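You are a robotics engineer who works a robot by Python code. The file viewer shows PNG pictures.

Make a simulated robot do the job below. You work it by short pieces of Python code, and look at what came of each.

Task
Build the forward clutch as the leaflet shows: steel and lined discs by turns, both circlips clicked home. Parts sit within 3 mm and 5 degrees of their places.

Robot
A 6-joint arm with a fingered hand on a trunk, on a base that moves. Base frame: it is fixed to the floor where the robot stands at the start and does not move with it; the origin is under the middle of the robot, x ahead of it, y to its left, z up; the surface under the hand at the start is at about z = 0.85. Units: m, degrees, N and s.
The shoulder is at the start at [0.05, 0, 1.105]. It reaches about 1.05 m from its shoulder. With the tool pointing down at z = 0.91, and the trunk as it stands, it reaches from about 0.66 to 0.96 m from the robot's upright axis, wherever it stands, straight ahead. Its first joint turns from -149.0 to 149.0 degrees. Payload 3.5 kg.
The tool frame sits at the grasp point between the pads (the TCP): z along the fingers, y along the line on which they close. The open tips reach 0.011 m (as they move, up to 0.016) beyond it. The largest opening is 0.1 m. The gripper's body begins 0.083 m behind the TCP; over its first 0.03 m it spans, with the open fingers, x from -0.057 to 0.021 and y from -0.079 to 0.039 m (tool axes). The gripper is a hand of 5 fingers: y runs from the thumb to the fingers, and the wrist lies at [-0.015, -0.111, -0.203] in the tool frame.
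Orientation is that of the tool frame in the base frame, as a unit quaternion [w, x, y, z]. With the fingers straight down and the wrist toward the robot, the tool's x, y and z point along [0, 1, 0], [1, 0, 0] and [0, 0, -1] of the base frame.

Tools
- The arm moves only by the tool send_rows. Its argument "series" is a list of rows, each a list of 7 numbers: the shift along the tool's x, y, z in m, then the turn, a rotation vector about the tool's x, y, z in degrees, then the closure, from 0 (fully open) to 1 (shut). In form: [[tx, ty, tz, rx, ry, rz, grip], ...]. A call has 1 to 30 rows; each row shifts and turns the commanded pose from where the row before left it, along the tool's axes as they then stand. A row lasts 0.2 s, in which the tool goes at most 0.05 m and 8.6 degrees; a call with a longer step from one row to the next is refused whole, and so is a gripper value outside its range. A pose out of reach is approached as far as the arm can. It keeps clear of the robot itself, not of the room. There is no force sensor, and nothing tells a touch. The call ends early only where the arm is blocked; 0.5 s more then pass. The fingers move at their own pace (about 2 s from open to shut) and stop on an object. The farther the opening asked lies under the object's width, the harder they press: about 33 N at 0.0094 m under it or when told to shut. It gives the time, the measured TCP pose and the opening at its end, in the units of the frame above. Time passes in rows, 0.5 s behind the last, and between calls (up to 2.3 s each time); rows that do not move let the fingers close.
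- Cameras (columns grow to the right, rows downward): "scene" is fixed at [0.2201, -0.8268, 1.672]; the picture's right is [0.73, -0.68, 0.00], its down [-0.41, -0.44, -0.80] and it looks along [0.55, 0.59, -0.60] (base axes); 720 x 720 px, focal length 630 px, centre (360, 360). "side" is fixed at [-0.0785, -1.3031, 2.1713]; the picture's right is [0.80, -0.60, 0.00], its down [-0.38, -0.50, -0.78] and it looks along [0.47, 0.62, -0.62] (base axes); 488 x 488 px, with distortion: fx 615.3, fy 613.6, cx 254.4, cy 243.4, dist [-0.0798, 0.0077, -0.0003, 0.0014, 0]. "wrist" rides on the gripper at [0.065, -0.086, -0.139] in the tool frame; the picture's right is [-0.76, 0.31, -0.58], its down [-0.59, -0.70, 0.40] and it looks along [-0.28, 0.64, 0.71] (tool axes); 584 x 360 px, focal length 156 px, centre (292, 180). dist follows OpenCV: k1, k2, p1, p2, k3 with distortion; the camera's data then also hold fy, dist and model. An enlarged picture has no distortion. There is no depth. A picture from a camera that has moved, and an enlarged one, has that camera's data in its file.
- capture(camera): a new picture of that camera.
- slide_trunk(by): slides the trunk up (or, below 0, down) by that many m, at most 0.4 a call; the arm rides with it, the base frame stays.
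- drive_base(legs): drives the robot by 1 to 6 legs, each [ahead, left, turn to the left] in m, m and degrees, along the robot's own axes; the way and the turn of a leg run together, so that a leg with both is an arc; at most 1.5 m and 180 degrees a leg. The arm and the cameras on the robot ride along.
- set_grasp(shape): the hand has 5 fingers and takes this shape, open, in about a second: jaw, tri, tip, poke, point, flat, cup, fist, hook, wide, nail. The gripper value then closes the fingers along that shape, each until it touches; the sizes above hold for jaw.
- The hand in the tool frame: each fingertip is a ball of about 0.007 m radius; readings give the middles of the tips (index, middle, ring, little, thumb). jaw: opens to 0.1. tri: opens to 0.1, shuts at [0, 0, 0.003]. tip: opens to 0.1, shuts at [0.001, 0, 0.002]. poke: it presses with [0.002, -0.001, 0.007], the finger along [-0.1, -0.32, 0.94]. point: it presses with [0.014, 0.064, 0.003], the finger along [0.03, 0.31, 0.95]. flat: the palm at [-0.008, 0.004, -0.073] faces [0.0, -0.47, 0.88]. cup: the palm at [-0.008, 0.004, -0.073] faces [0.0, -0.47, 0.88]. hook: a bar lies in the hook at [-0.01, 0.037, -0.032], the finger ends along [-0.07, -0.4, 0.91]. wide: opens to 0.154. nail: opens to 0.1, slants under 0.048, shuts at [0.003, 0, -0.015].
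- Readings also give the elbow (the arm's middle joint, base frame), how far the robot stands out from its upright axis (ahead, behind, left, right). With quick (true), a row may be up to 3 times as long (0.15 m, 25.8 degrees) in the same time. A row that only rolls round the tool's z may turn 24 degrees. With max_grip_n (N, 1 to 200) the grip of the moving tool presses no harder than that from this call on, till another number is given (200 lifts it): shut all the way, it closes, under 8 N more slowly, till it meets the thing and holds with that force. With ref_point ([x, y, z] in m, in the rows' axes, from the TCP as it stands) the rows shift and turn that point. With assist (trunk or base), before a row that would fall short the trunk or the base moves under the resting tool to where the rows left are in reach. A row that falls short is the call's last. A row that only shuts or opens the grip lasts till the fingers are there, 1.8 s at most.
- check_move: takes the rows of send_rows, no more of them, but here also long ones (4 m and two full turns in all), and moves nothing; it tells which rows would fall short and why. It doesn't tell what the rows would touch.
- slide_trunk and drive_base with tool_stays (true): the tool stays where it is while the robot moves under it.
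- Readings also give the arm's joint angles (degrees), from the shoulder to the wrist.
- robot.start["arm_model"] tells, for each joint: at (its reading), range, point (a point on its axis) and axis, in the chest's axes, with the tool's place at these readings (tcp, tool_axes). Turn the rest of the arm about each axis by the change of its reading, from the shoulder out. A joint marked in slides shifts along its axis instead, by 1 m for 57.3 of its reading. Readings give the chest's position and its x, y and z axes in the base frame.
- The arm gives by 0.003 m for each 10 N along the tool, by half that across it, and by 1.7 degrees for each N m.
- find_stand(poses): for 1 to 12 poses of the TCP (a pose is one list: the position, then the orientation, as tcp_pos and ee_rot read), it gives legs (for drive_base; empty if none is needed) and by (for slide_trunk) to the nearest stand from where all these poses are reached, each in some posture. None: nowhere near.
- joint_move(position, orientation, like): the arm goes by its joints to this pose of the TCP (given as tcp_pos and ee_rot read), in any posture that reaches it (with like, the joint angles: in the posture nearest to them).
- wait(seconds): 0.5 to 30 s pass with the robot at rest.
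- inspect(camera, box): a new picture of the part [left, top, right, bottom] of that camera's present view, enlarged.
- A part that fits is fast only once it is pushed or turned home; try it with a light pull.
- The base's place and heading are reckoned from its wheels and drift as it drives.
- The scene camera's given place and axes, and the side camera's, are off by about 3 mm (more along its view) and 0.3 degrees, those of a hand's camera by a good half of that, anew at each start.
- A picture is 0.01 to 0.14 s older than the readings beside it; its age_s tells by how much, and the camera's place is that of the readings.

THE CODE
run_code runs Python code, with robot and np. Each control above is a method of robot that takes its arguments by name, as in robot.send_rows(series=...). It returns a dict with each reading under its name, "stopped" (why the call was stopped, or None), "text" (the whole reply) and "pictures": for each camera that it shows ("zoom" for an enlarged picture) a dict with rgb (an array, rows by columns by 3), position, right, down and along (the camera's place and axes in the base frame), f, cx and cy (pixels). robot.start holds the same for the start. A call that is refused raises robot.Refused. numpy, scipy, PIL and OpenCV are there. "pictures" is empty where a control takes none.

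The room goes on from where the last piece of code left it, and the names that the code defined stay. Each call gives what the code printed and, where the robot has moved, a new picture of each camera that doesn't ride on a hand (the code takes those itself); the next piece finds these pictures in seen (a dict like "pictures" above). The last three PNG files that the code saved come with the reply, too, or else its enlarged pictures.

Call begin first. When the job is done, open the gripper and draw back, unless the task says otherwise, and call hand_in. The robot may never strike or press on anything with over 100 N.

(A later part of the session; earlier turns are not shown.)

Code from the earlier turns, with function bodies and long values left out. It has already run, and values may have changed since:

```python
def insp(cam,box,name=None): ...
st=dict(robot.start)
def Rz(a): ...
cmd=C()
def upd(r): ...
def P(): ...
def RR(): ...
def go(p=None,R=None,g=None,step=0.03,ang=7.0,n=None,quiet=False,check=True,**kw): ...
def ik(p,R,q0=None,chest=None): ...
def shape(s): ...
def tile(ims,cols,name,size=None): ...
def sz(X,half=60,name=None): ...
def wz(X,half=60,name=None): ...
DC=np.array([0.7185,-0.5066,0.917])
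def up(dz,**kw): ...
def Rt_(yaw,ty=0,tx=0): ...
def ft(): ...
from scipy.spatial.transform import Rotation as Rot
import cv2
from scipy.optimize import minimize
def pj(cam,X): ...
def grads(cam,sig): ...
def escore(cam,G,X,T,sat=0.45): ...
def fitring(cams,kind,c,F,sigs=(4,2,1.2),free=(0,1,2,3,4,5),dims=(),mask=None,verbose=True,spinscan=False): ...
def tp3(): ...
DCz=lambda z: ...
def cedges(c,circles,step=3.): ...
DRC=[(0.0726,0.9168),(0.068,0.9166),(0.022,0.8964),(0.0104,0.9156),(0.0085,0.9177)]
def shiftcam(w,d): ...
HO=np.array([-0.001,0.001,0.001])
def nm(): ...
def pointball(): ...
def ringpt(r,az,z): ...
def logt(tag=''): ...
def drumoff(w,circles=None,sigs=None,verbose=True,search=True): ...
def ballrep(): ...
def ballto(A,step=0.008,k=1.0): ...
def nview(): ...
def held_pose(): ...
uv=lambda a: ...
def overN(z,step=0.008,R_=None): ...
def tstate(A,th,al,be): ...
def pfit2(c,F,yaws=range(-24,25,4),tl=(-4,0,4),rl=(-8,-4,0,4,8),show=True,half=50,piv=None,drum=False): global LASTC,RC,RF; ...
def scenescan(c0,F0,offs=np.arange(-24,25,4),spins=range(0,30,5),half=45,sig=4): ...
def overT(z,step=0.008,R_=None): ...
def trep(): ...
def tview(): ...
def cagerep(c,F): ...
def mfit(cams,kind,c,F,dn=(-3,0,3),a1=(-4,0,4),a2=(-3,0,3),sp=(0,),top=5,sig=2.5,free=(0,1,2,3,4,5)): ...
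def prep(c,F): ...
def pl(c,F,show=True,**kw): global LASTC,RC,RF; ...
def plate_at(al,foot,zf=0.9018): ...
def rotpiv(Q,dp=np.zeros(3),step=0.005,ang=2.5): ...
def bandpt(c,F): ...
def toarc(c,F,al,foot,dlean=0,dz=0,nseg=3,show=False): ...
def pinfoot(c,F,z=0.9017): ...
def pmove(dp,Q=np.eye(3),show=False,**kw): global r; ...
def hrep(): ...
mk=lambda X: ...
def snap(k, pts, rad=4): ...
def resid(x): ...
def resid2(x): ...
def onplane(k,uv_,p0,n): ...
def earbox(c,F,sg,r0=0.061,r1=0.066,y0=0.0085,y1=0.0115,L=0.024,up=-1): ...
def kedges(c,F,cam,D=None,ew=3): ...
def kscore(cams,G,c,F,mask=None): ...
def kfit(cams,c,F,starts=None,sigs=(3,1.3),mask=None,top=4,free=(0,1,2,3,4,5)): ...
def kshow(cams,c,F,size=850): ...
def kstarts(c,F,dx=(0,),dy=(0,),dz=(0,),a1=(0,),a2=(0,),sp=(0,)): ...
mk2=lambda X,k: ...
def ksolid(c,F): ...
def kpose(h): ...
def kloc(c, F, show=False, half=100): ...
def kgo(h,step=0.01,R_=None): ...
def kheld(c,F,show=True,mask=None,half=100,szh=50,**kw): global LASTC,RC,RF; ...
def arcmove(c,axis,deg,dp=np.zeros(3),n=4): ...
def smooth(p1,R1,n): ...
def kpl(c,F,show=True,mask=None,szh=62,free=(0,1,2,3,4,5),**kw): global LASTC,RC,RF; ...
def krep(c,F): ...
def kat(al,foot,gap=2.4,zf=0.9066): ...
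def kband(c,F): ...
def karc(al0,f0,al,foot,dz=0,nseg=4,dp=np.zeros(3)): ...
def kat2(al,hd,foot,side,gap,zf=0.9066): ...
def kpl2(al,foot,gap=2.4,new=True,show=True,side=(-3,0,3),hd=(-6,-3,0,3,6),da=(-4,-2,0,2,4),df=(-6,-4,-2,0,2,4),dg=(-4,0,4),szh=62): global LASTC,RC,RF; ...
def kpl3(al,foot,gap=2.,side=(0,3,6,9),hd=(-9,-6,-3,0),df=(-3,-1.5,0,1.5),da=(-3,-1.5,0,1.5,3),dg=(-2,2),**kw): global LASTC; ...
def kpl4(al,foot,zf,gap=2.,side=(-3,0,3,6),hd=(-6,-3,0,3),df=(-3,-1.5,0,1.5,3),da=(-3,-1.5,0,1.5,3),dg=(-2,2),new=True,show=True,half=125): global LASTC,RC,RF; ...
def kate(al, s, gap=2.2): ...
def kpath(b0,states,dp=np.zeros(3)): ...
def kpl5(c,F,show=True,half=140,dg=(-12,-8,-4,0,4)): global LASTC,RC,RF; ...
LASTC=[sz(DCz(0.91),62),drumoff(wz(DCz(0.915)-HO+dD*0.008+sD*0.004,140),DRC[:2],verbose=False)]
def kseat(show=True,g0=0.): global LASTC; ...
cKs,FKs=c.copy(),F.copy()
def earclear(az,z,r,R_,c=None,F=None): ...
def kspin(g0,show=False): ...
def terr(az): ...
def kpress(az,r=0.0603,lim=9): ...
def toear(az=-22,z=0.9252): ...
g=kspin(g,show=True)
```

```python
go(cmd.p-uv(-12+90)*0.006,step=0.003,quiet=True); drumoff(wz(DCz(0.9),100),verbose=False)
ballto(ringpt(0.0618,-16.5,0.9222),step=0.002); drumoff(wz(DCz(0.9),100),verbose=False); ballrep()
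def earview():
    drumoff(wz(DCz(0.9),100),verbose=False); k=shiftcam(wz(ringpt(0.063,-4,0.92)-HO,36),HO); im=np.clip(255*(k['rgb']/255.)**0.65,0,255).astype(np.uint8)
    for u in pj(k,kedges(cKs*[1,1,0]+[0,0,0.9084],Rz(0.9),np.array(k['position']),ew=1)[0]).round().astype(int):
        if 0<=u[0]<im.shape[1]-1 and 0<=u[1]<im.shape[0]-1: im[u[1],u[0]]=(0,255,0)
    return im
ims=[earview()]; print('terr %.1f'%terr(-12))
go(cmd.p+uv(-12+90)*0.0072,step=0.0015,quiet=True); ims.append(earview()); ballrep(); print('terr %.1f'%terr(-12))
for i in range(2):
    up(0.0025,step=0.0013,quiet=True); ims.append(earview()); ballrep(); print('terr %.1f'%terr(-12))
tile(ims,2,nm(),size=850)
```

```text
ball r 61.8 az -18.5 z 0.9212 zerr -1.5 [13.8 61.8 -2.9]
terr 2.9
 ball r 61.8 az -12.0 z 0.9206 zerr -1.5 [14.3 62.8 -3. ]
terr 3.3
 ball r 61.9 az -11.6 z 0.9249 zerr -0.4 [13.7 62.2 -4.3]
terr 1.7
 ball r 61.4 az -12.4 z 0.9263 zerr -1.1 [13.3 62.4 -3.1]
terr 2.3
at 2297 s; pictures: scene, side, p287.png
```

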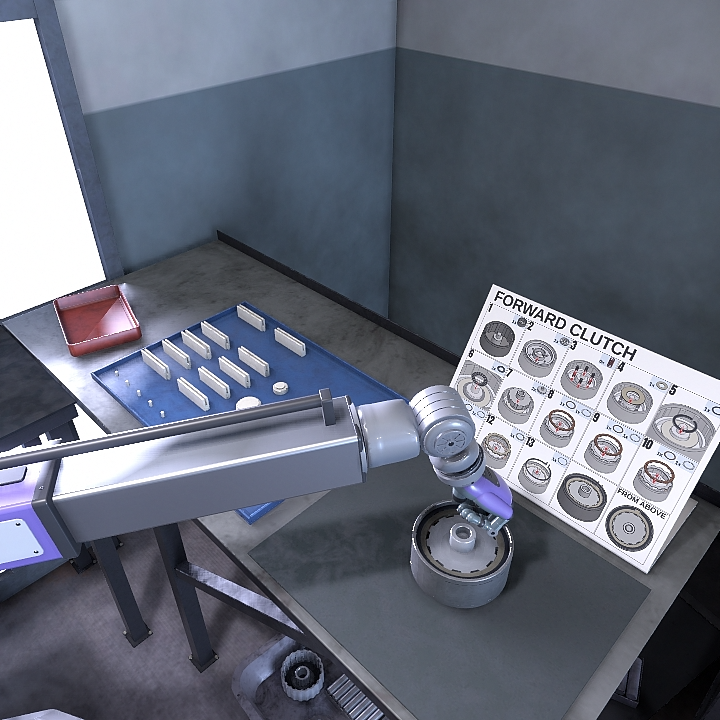

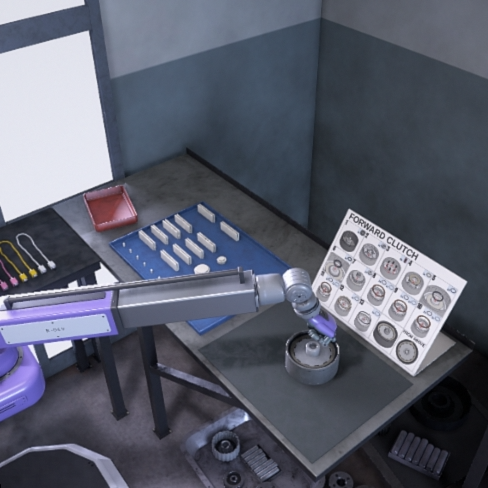

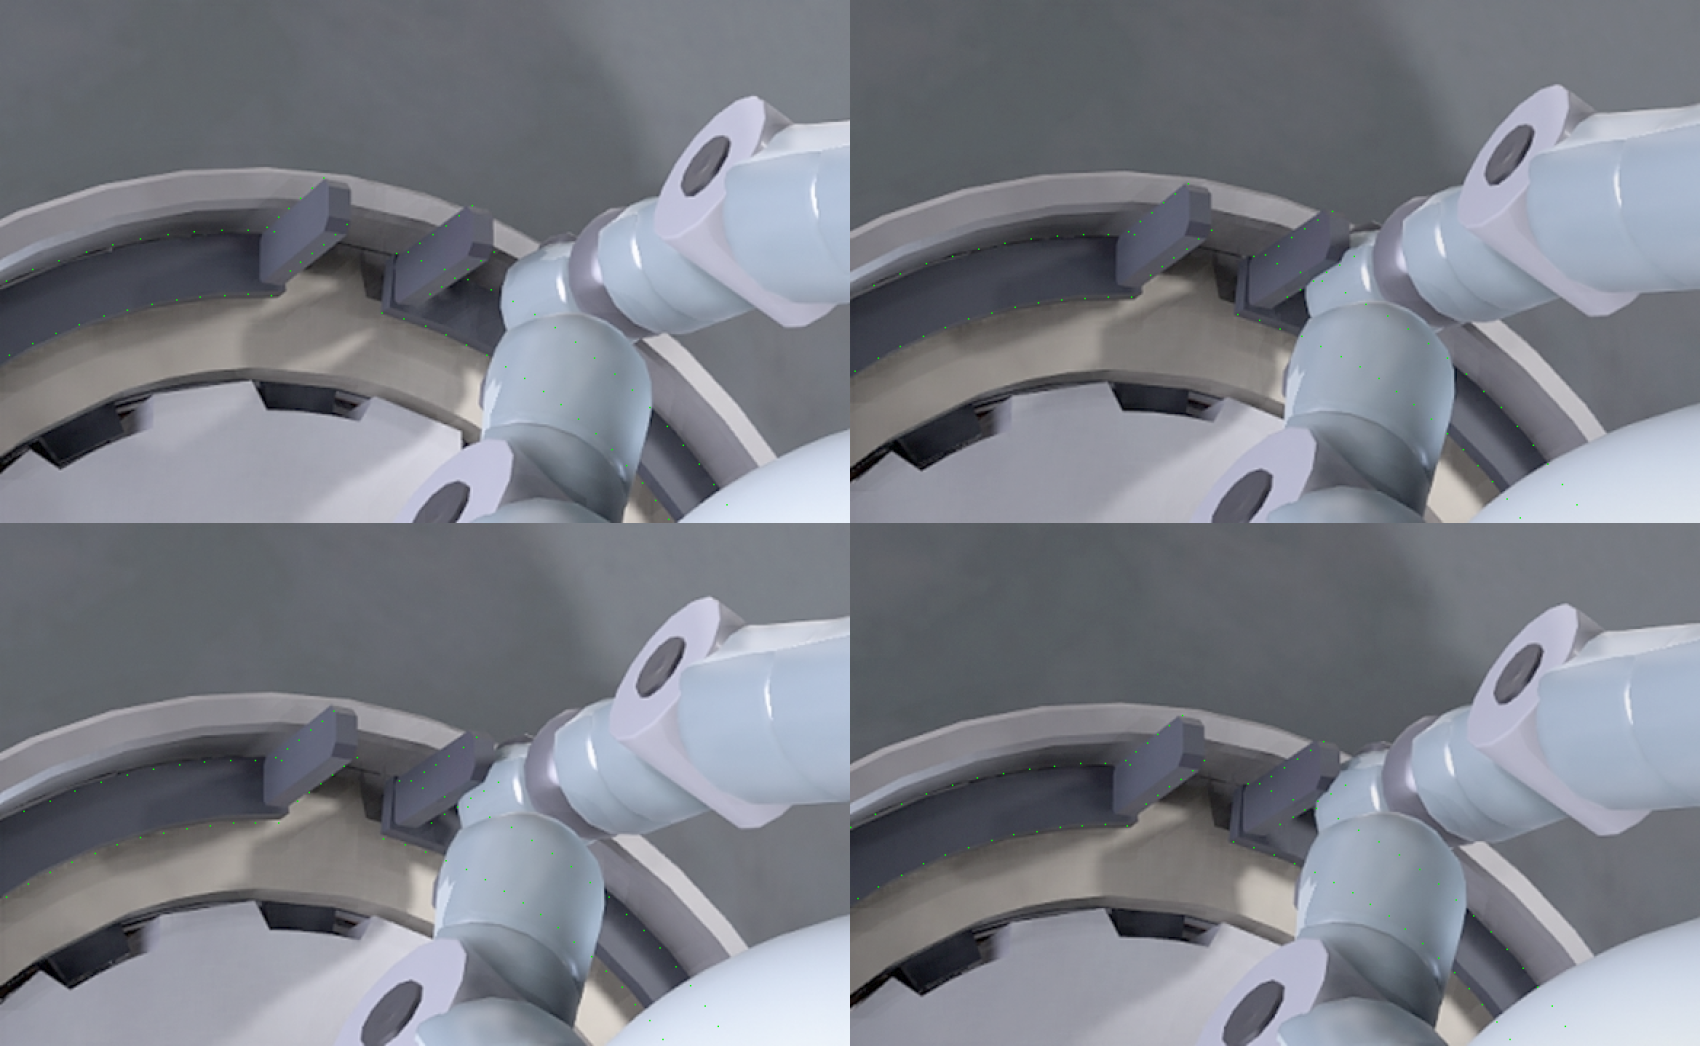

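```python
go(cmd.p+[0,0,-0.002]+uv(-12)*0.001,step=0.0015,quiet=True); ims=[earview()]; ballrep(); print('terr %.1f'%terr(-12)); p0_=P().copy(); R0_=RR().copy()
def drumpx():
    return cv2.cvtColor(np.ascontiguousarray(insp('scene',[405,560,465,620])['rgb']),cv2.COLOR_RGB2GRAY).astype(np.float32)
import cv2
d0=drumpx()
for i in range(3):
    go(cmd.p+uv(-10+90)*0.0014,step=0.0015,quiet=True); ims.append(earview()); ballrep(); g=kspin(0.9)
    print('terr %.1f'%terr(-12),'rot',np.degrees(Rot.from_matrix(RR()@cmd.R.T).as_rotvec()).round(2),'drum shift px',np.round(cv2.phaseCorrelate(d0,drumpx())[0],1))
    if g>3: break
tile(ims,2,nm(),size=850)
```

```text
ball r 62.4 az -12.5 z 0.9244 zerr -1.1 [13.3 62.4 -3.1]
terr 3.5
 ball r 65.7 az -11.5 z 0.9253 zerr -1.4 [14.5 63.7 -4.4]
  gap az 0.9 score 0.69
terr 3.6 rot [ 0.26 -0.08 -0.55] drum shift px [-0. -0.]
 ball r 63.7 az -11.1 z 0.9249 zerr -0.1 [13.  63.1 -3.6]
  gap az 1.1 score 0.64
terr 2.6 rot [ 0.2   0.03 -0.63] drum shift px [ 0. -0.]
 ball r 63.7 az -9.9 z 0.9261 zerr -0.6 [13.6 62.7 -5.1]
  gap az 1.3 score 0.61
terr 3.8 rot [ 0.23 -0.06 -0.8 ] drum shift px [-0. -0.]
at 2300 s; pictures: scene, side, p288.png
```

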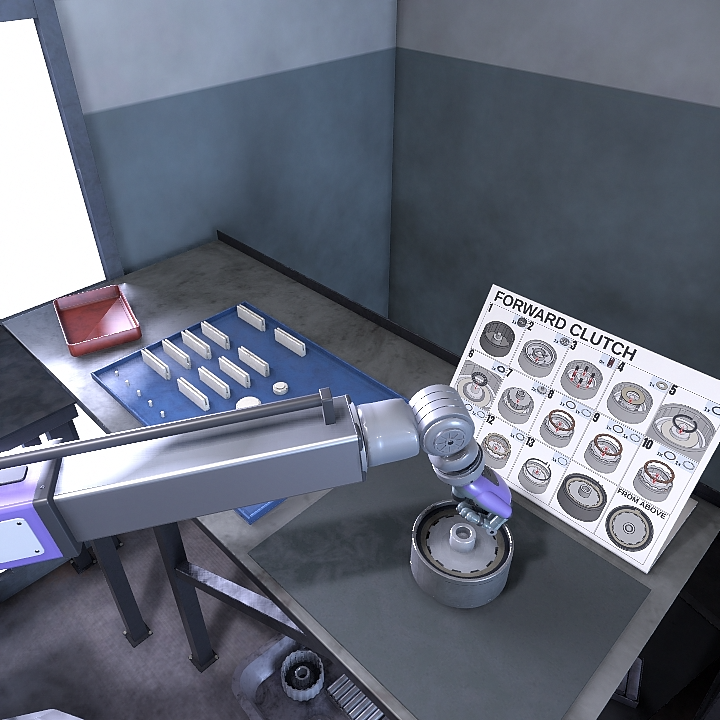

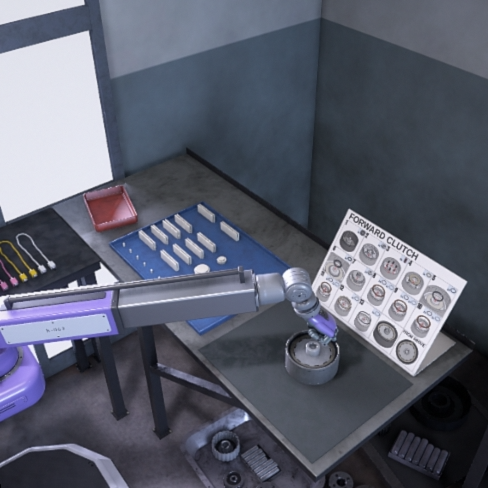

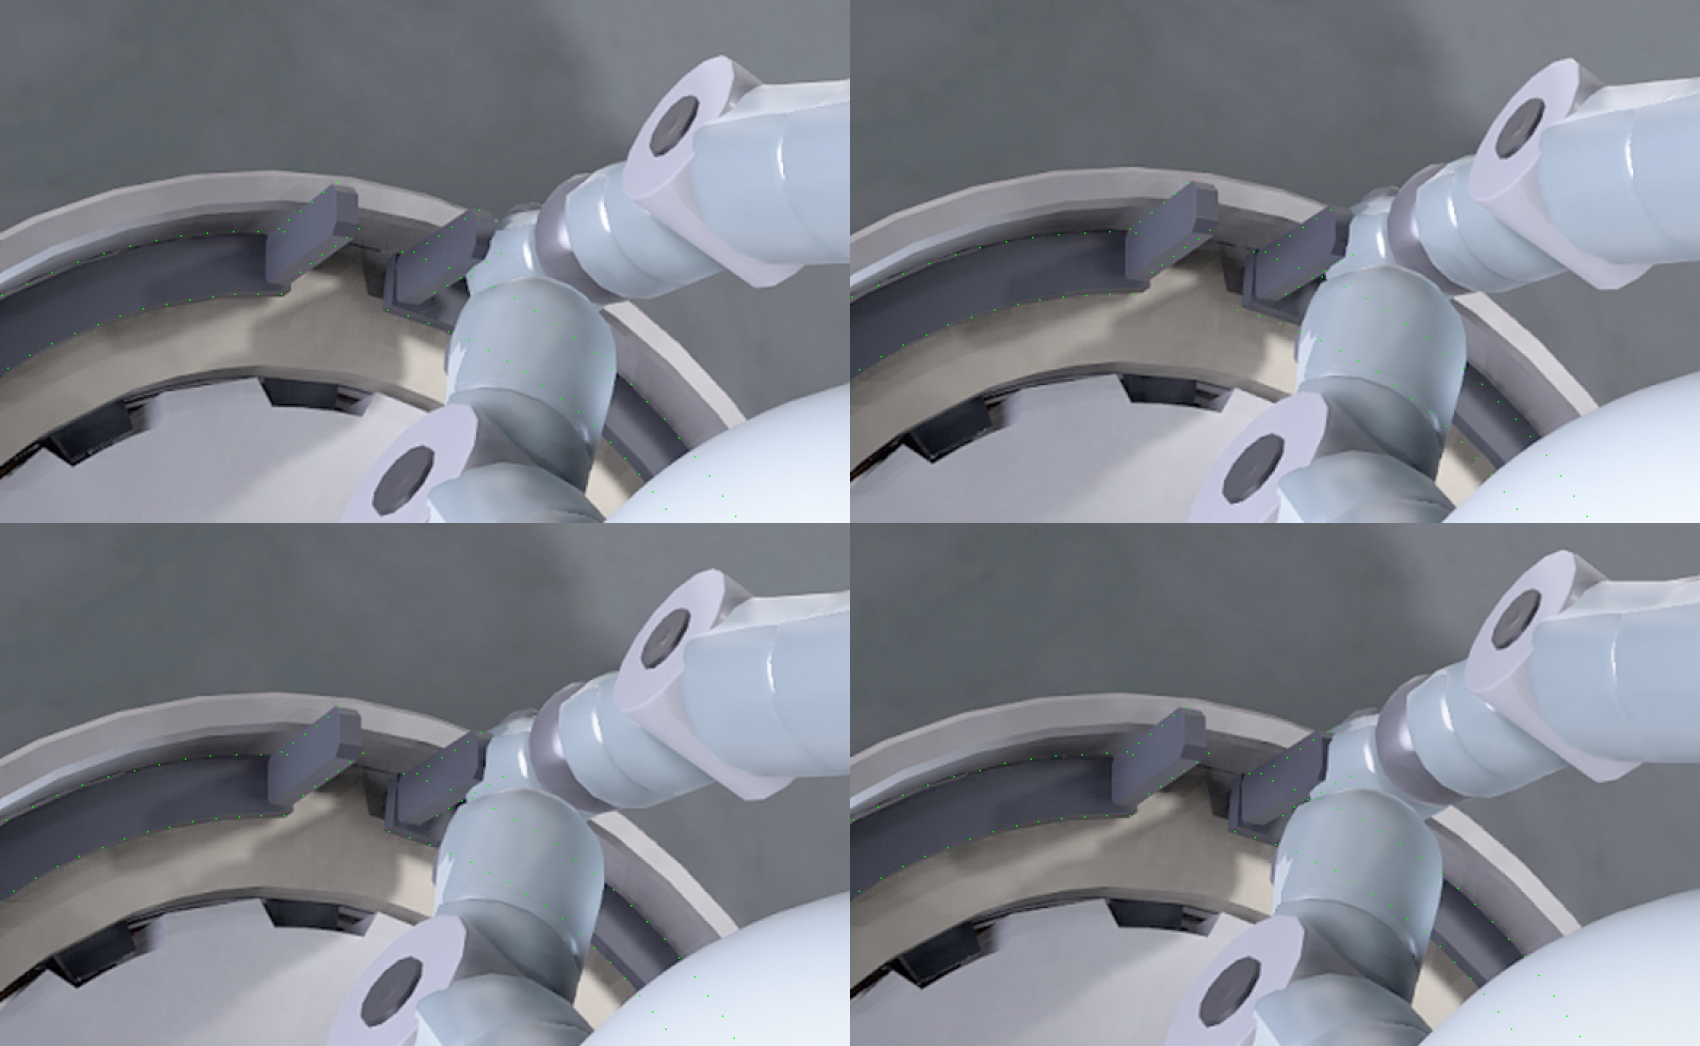

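```python
ims=[earview()]
up(0.003,step=0.0015,quiet=True); ims.append(earview()); ballrep(); g=kspin(0.9)
go(cmd.p-uv(-10+90)*0.010,step=0.002,quiet=True); ims.append(earview()); g=kspin(0.9); print('drum shift px',np.round(cv2.phaseCorrelate(d0,drumpx())[0],1))
up(0.03,step=0.008,quiet=True); up(0.07,step=0.02,quiet=True); logt()
tile(ims,2,nm(),size=850)
c,F=kseat(g0=1.)
```

```text
ball r 63.0 az -9.9 z 0.9268 zerr -2.9 [13.8 62.6 -3.8]
  gap az 1.3 score 0.59
  gap az 0.7 score 0.65
drum shift px [-0. -0.]
 2304.6 [[13.8, 62.2, -3.6], [-10.2, -18.6, -44.9], [17.6, 29.7, -23.6]] 0.0931 [-0.8 -3.2 -2.6]
HO [-1.3  0.4 -0.8] score 0.962
kscore 0.88 c [ 0.7192 -0.5069  0.9099] n [0.005 0.001 1.   ] gap dir [ 1.     0.017 -0.005]
off [ 0.7 -0.3] z 0.9099 tilt 0.29 gap az 1.0
at 2305 s; pictures: scene, side, p289.png, p290.png
```

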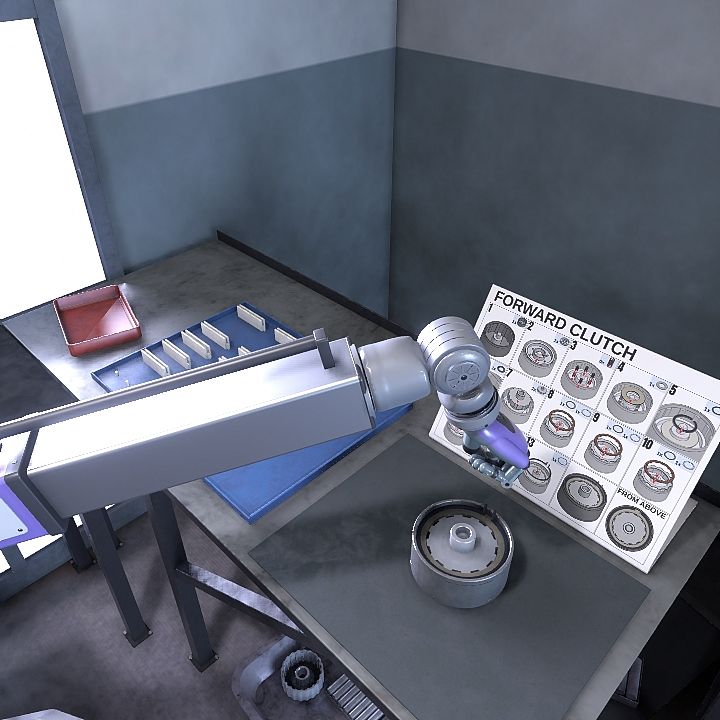

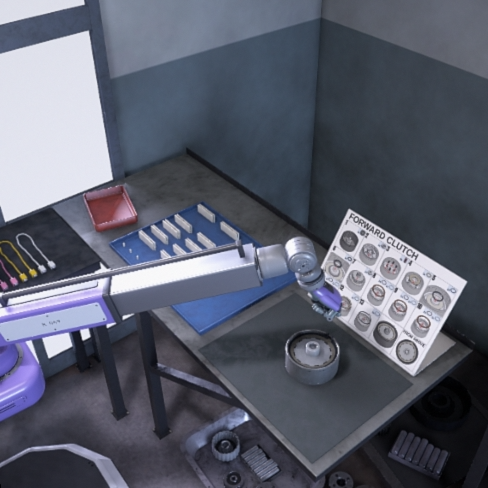

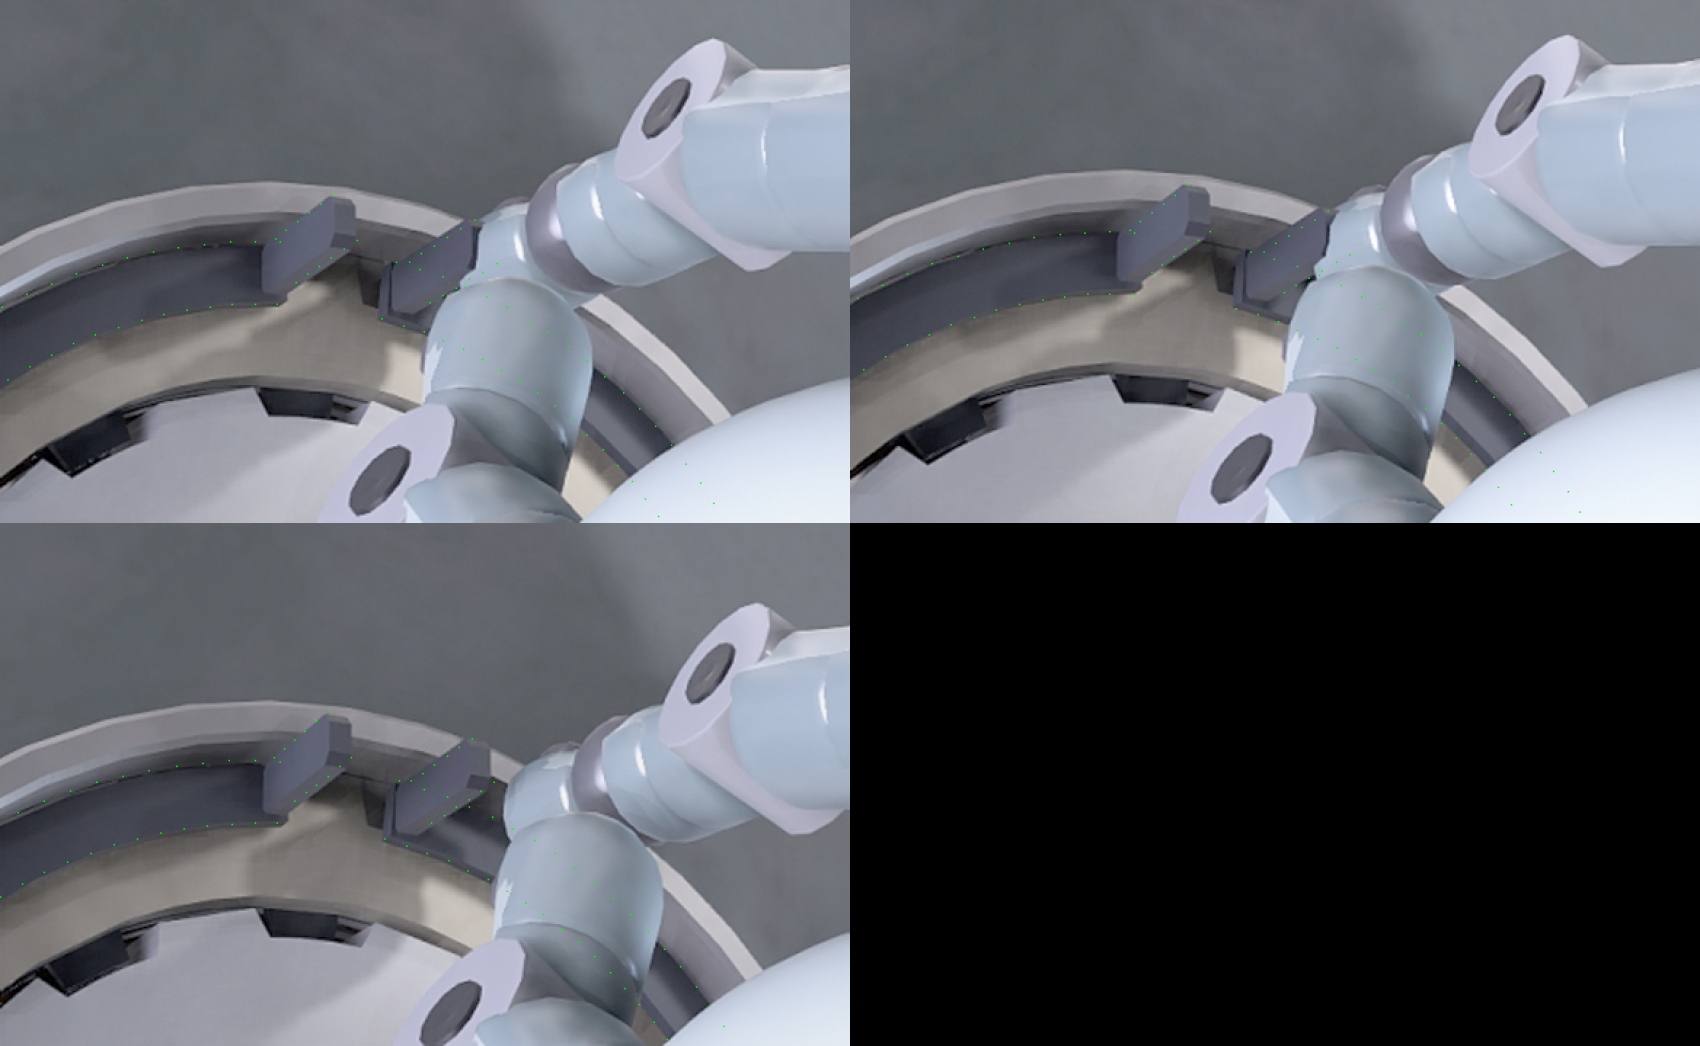

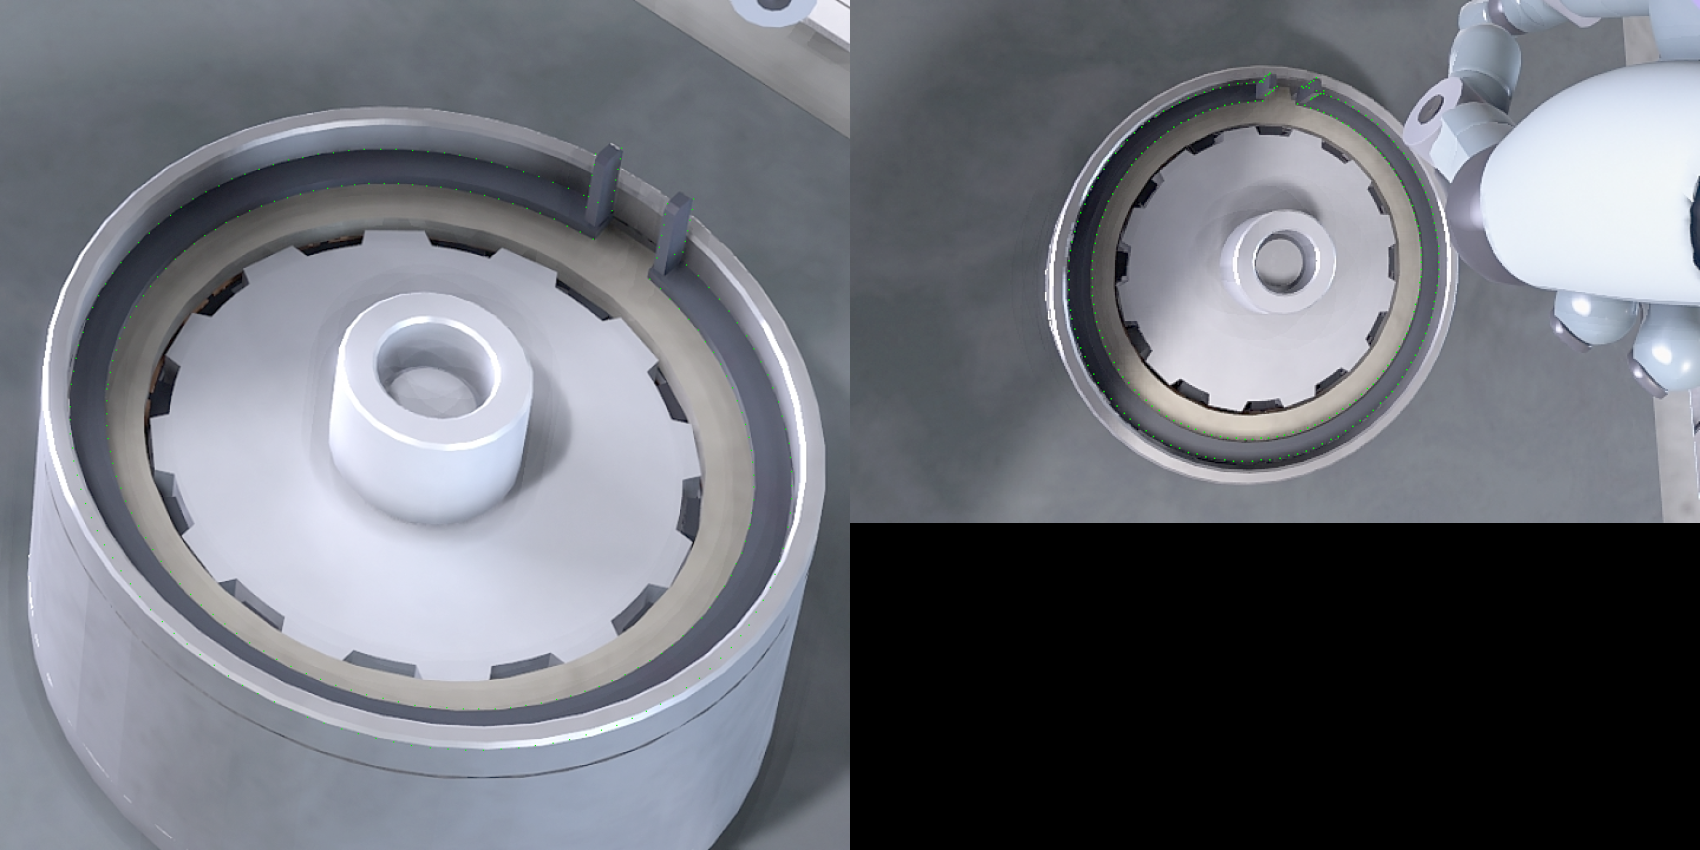

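```python
s_=sz(DCz(0.905),62); G=grads(s_,1.2); DC0=DC.copy()
def dsc(d):
    X,T_=cedges(DC0+np.r_[d*1e-3,0][:len(DC0)],DRC[:2],2.); return escore(s_,G,X,T_)
q=minimize(lambda d:-dsc(d),[0.5,0.3],method='Nelder-Mead',options=dict(initial_simplex=np.array([[0.5,0.3],[1.0,0.3],[0.5,0.8]]),xatol=0.02)); print('drum shift mm',q.x.round(2),-q.fun,dsc(np.zeros(2)))
DC[:2]=DC0[:2]+q.x*1e-3
c,F=kseat(g0=1.,show=False)
cP,FP,_=fitring(LASTC,'P',DCz(0.9041),Rz(2.2),sigs=(2.0,1.2),verbose=False,free=(0,1,2,3,4)); print('PP',((cP-DCz(0))[:2]*1000).round(1),cP[2].round(4),FP[:,2].round(3))
print(st['joint angles'],tp3())
```

```text
drum shift mm [0.97 0.09] 0.9724670042029668 0.6218306576230849
HO [-0.7  0.5 -0.9] score 0.965
kscore 0.87 c [ 0.7195 -0.5066  0.9094] n [0.005 0.    1.   ] gap dir [ 1.     0.017 -0.005]
off [ 0.1 -0.1] z 0.9094 tilt 0.26 gap az 1.0
PP [-0.3  0.7] 0.9046 [-0.002 -0.003  1.   ]
[31.7, 101.7, 0.0, 18.5, 0.8, -79.7, -1.2] [[13.8, 62.2, -3.6], [-10.2, -18.6, -44.9], [17.6, 29.7, -23.6]]
at 2305 s; pictures: 4854_zoom.png, 4855_zoom.png, 4856_zoom.png
```

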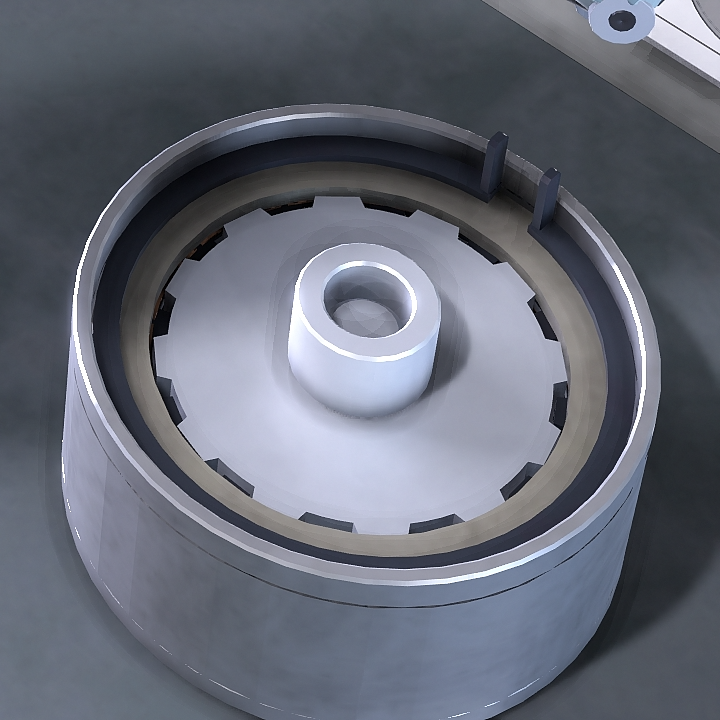

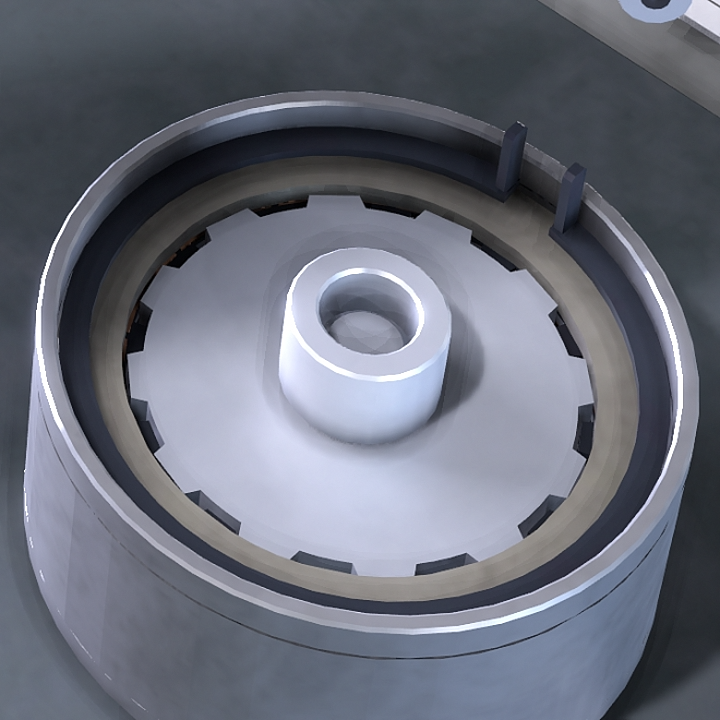

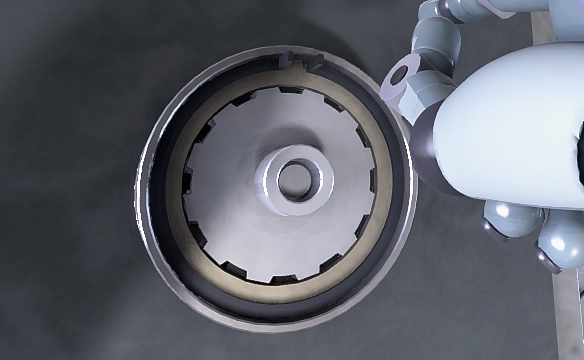

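```python
pE=np.array([0.60,-0.20,1.10]); RE=Rt_(-10,0,0); print(ik(pE,RE)[:2])
smooth(pE,RE,18); shape('jaw'); upd(robot.wait(seconds=2.0)); logt()
a=insp('scene',[30,240,430,640]); b=sz(DCz(0.905),62); cside=insp('side',[270,315,355,400]); d=insp('scene',[420,280,720,580])
tile([a['rgb'],b['rgb'],cside['rgb'],d['rgb']],2,nm(),size=800)
```

```text
(array([ 12.7054, 111.5036,   0.    ,   3.5327,   1.6626, -74.4889,  -2.7576]), array([134.2946,  26.4964,   3.5327, 162.3374,  40.5111, 169.2424]))
 2311.6 [[5.7, 55.2, 0.2], [-11.2, 57.2, 4.8], [-0.8, -57.6, 3.1]] 0.0997 [ 0.  -1.2  0.9]
at 2312 s; pictures: scene, side, p291.png
```

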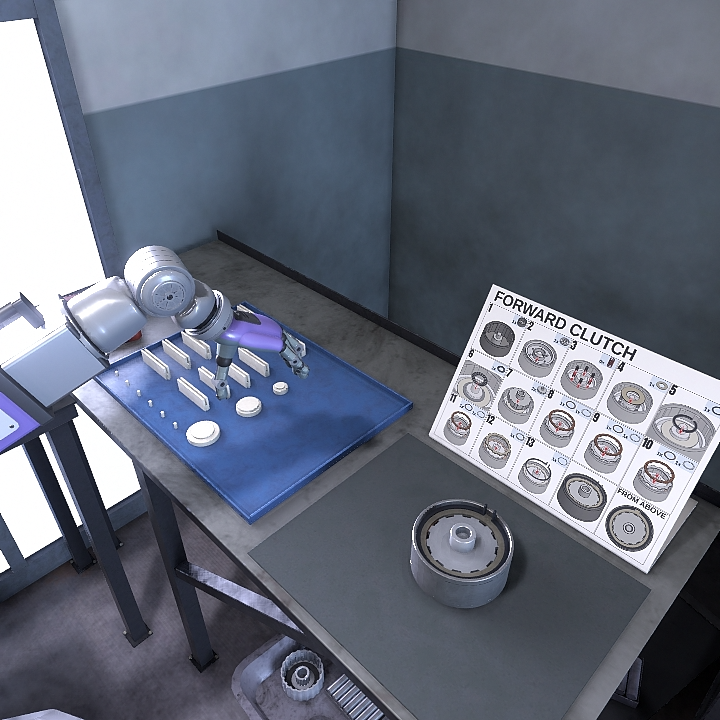

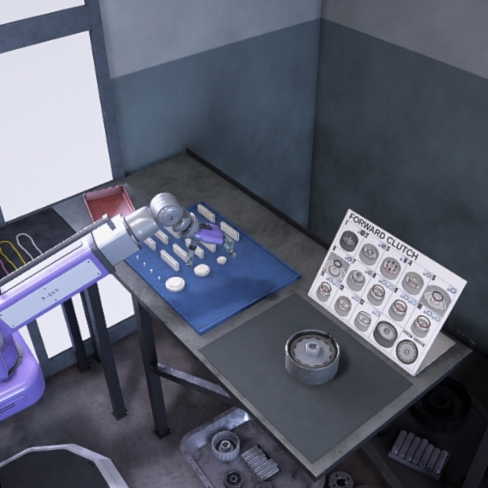

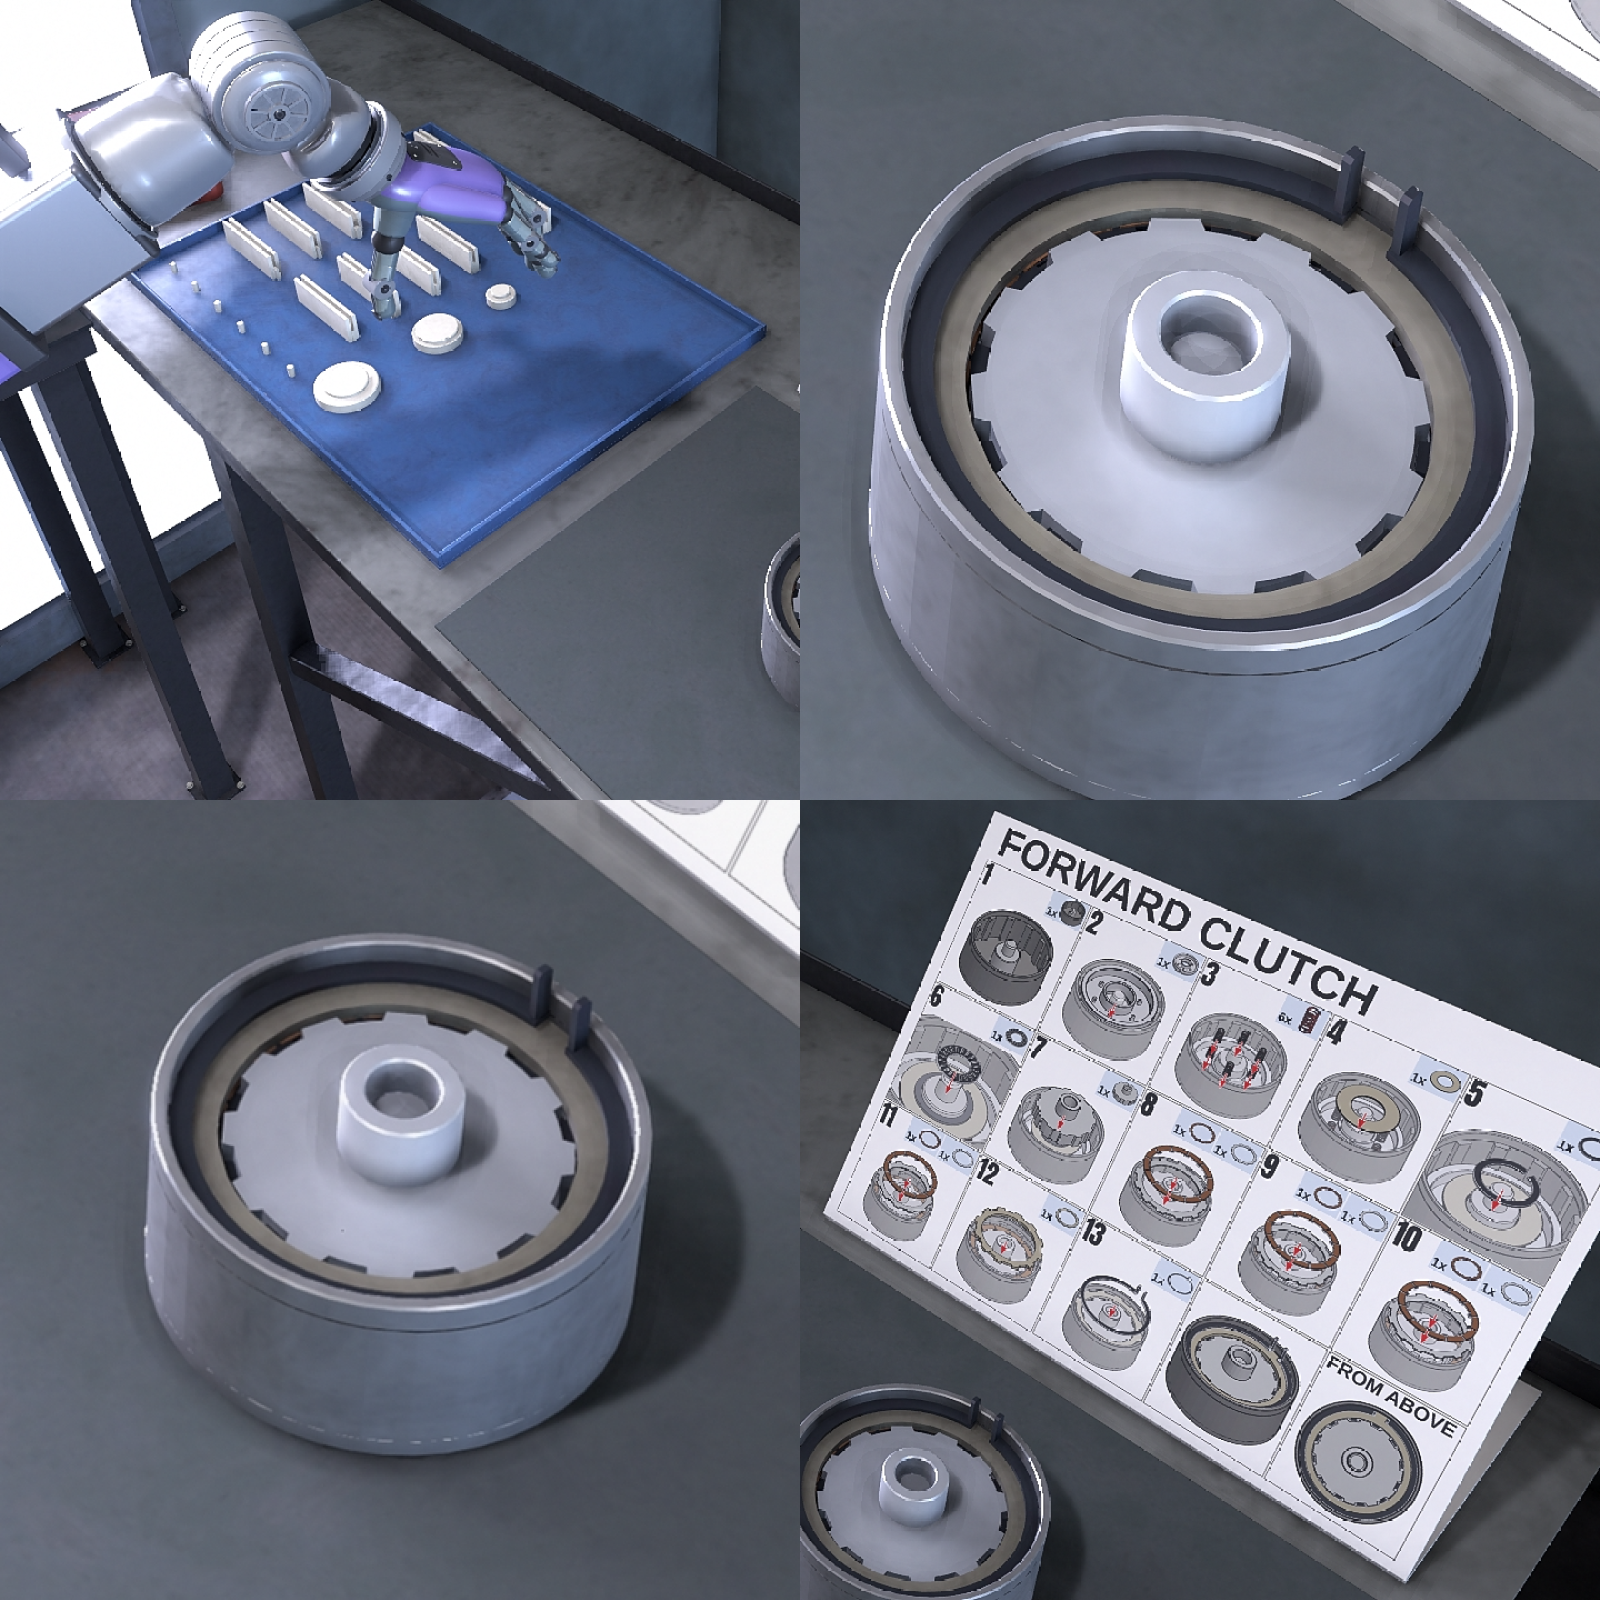

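Request:
hand_in()

```text
Handed in.
```

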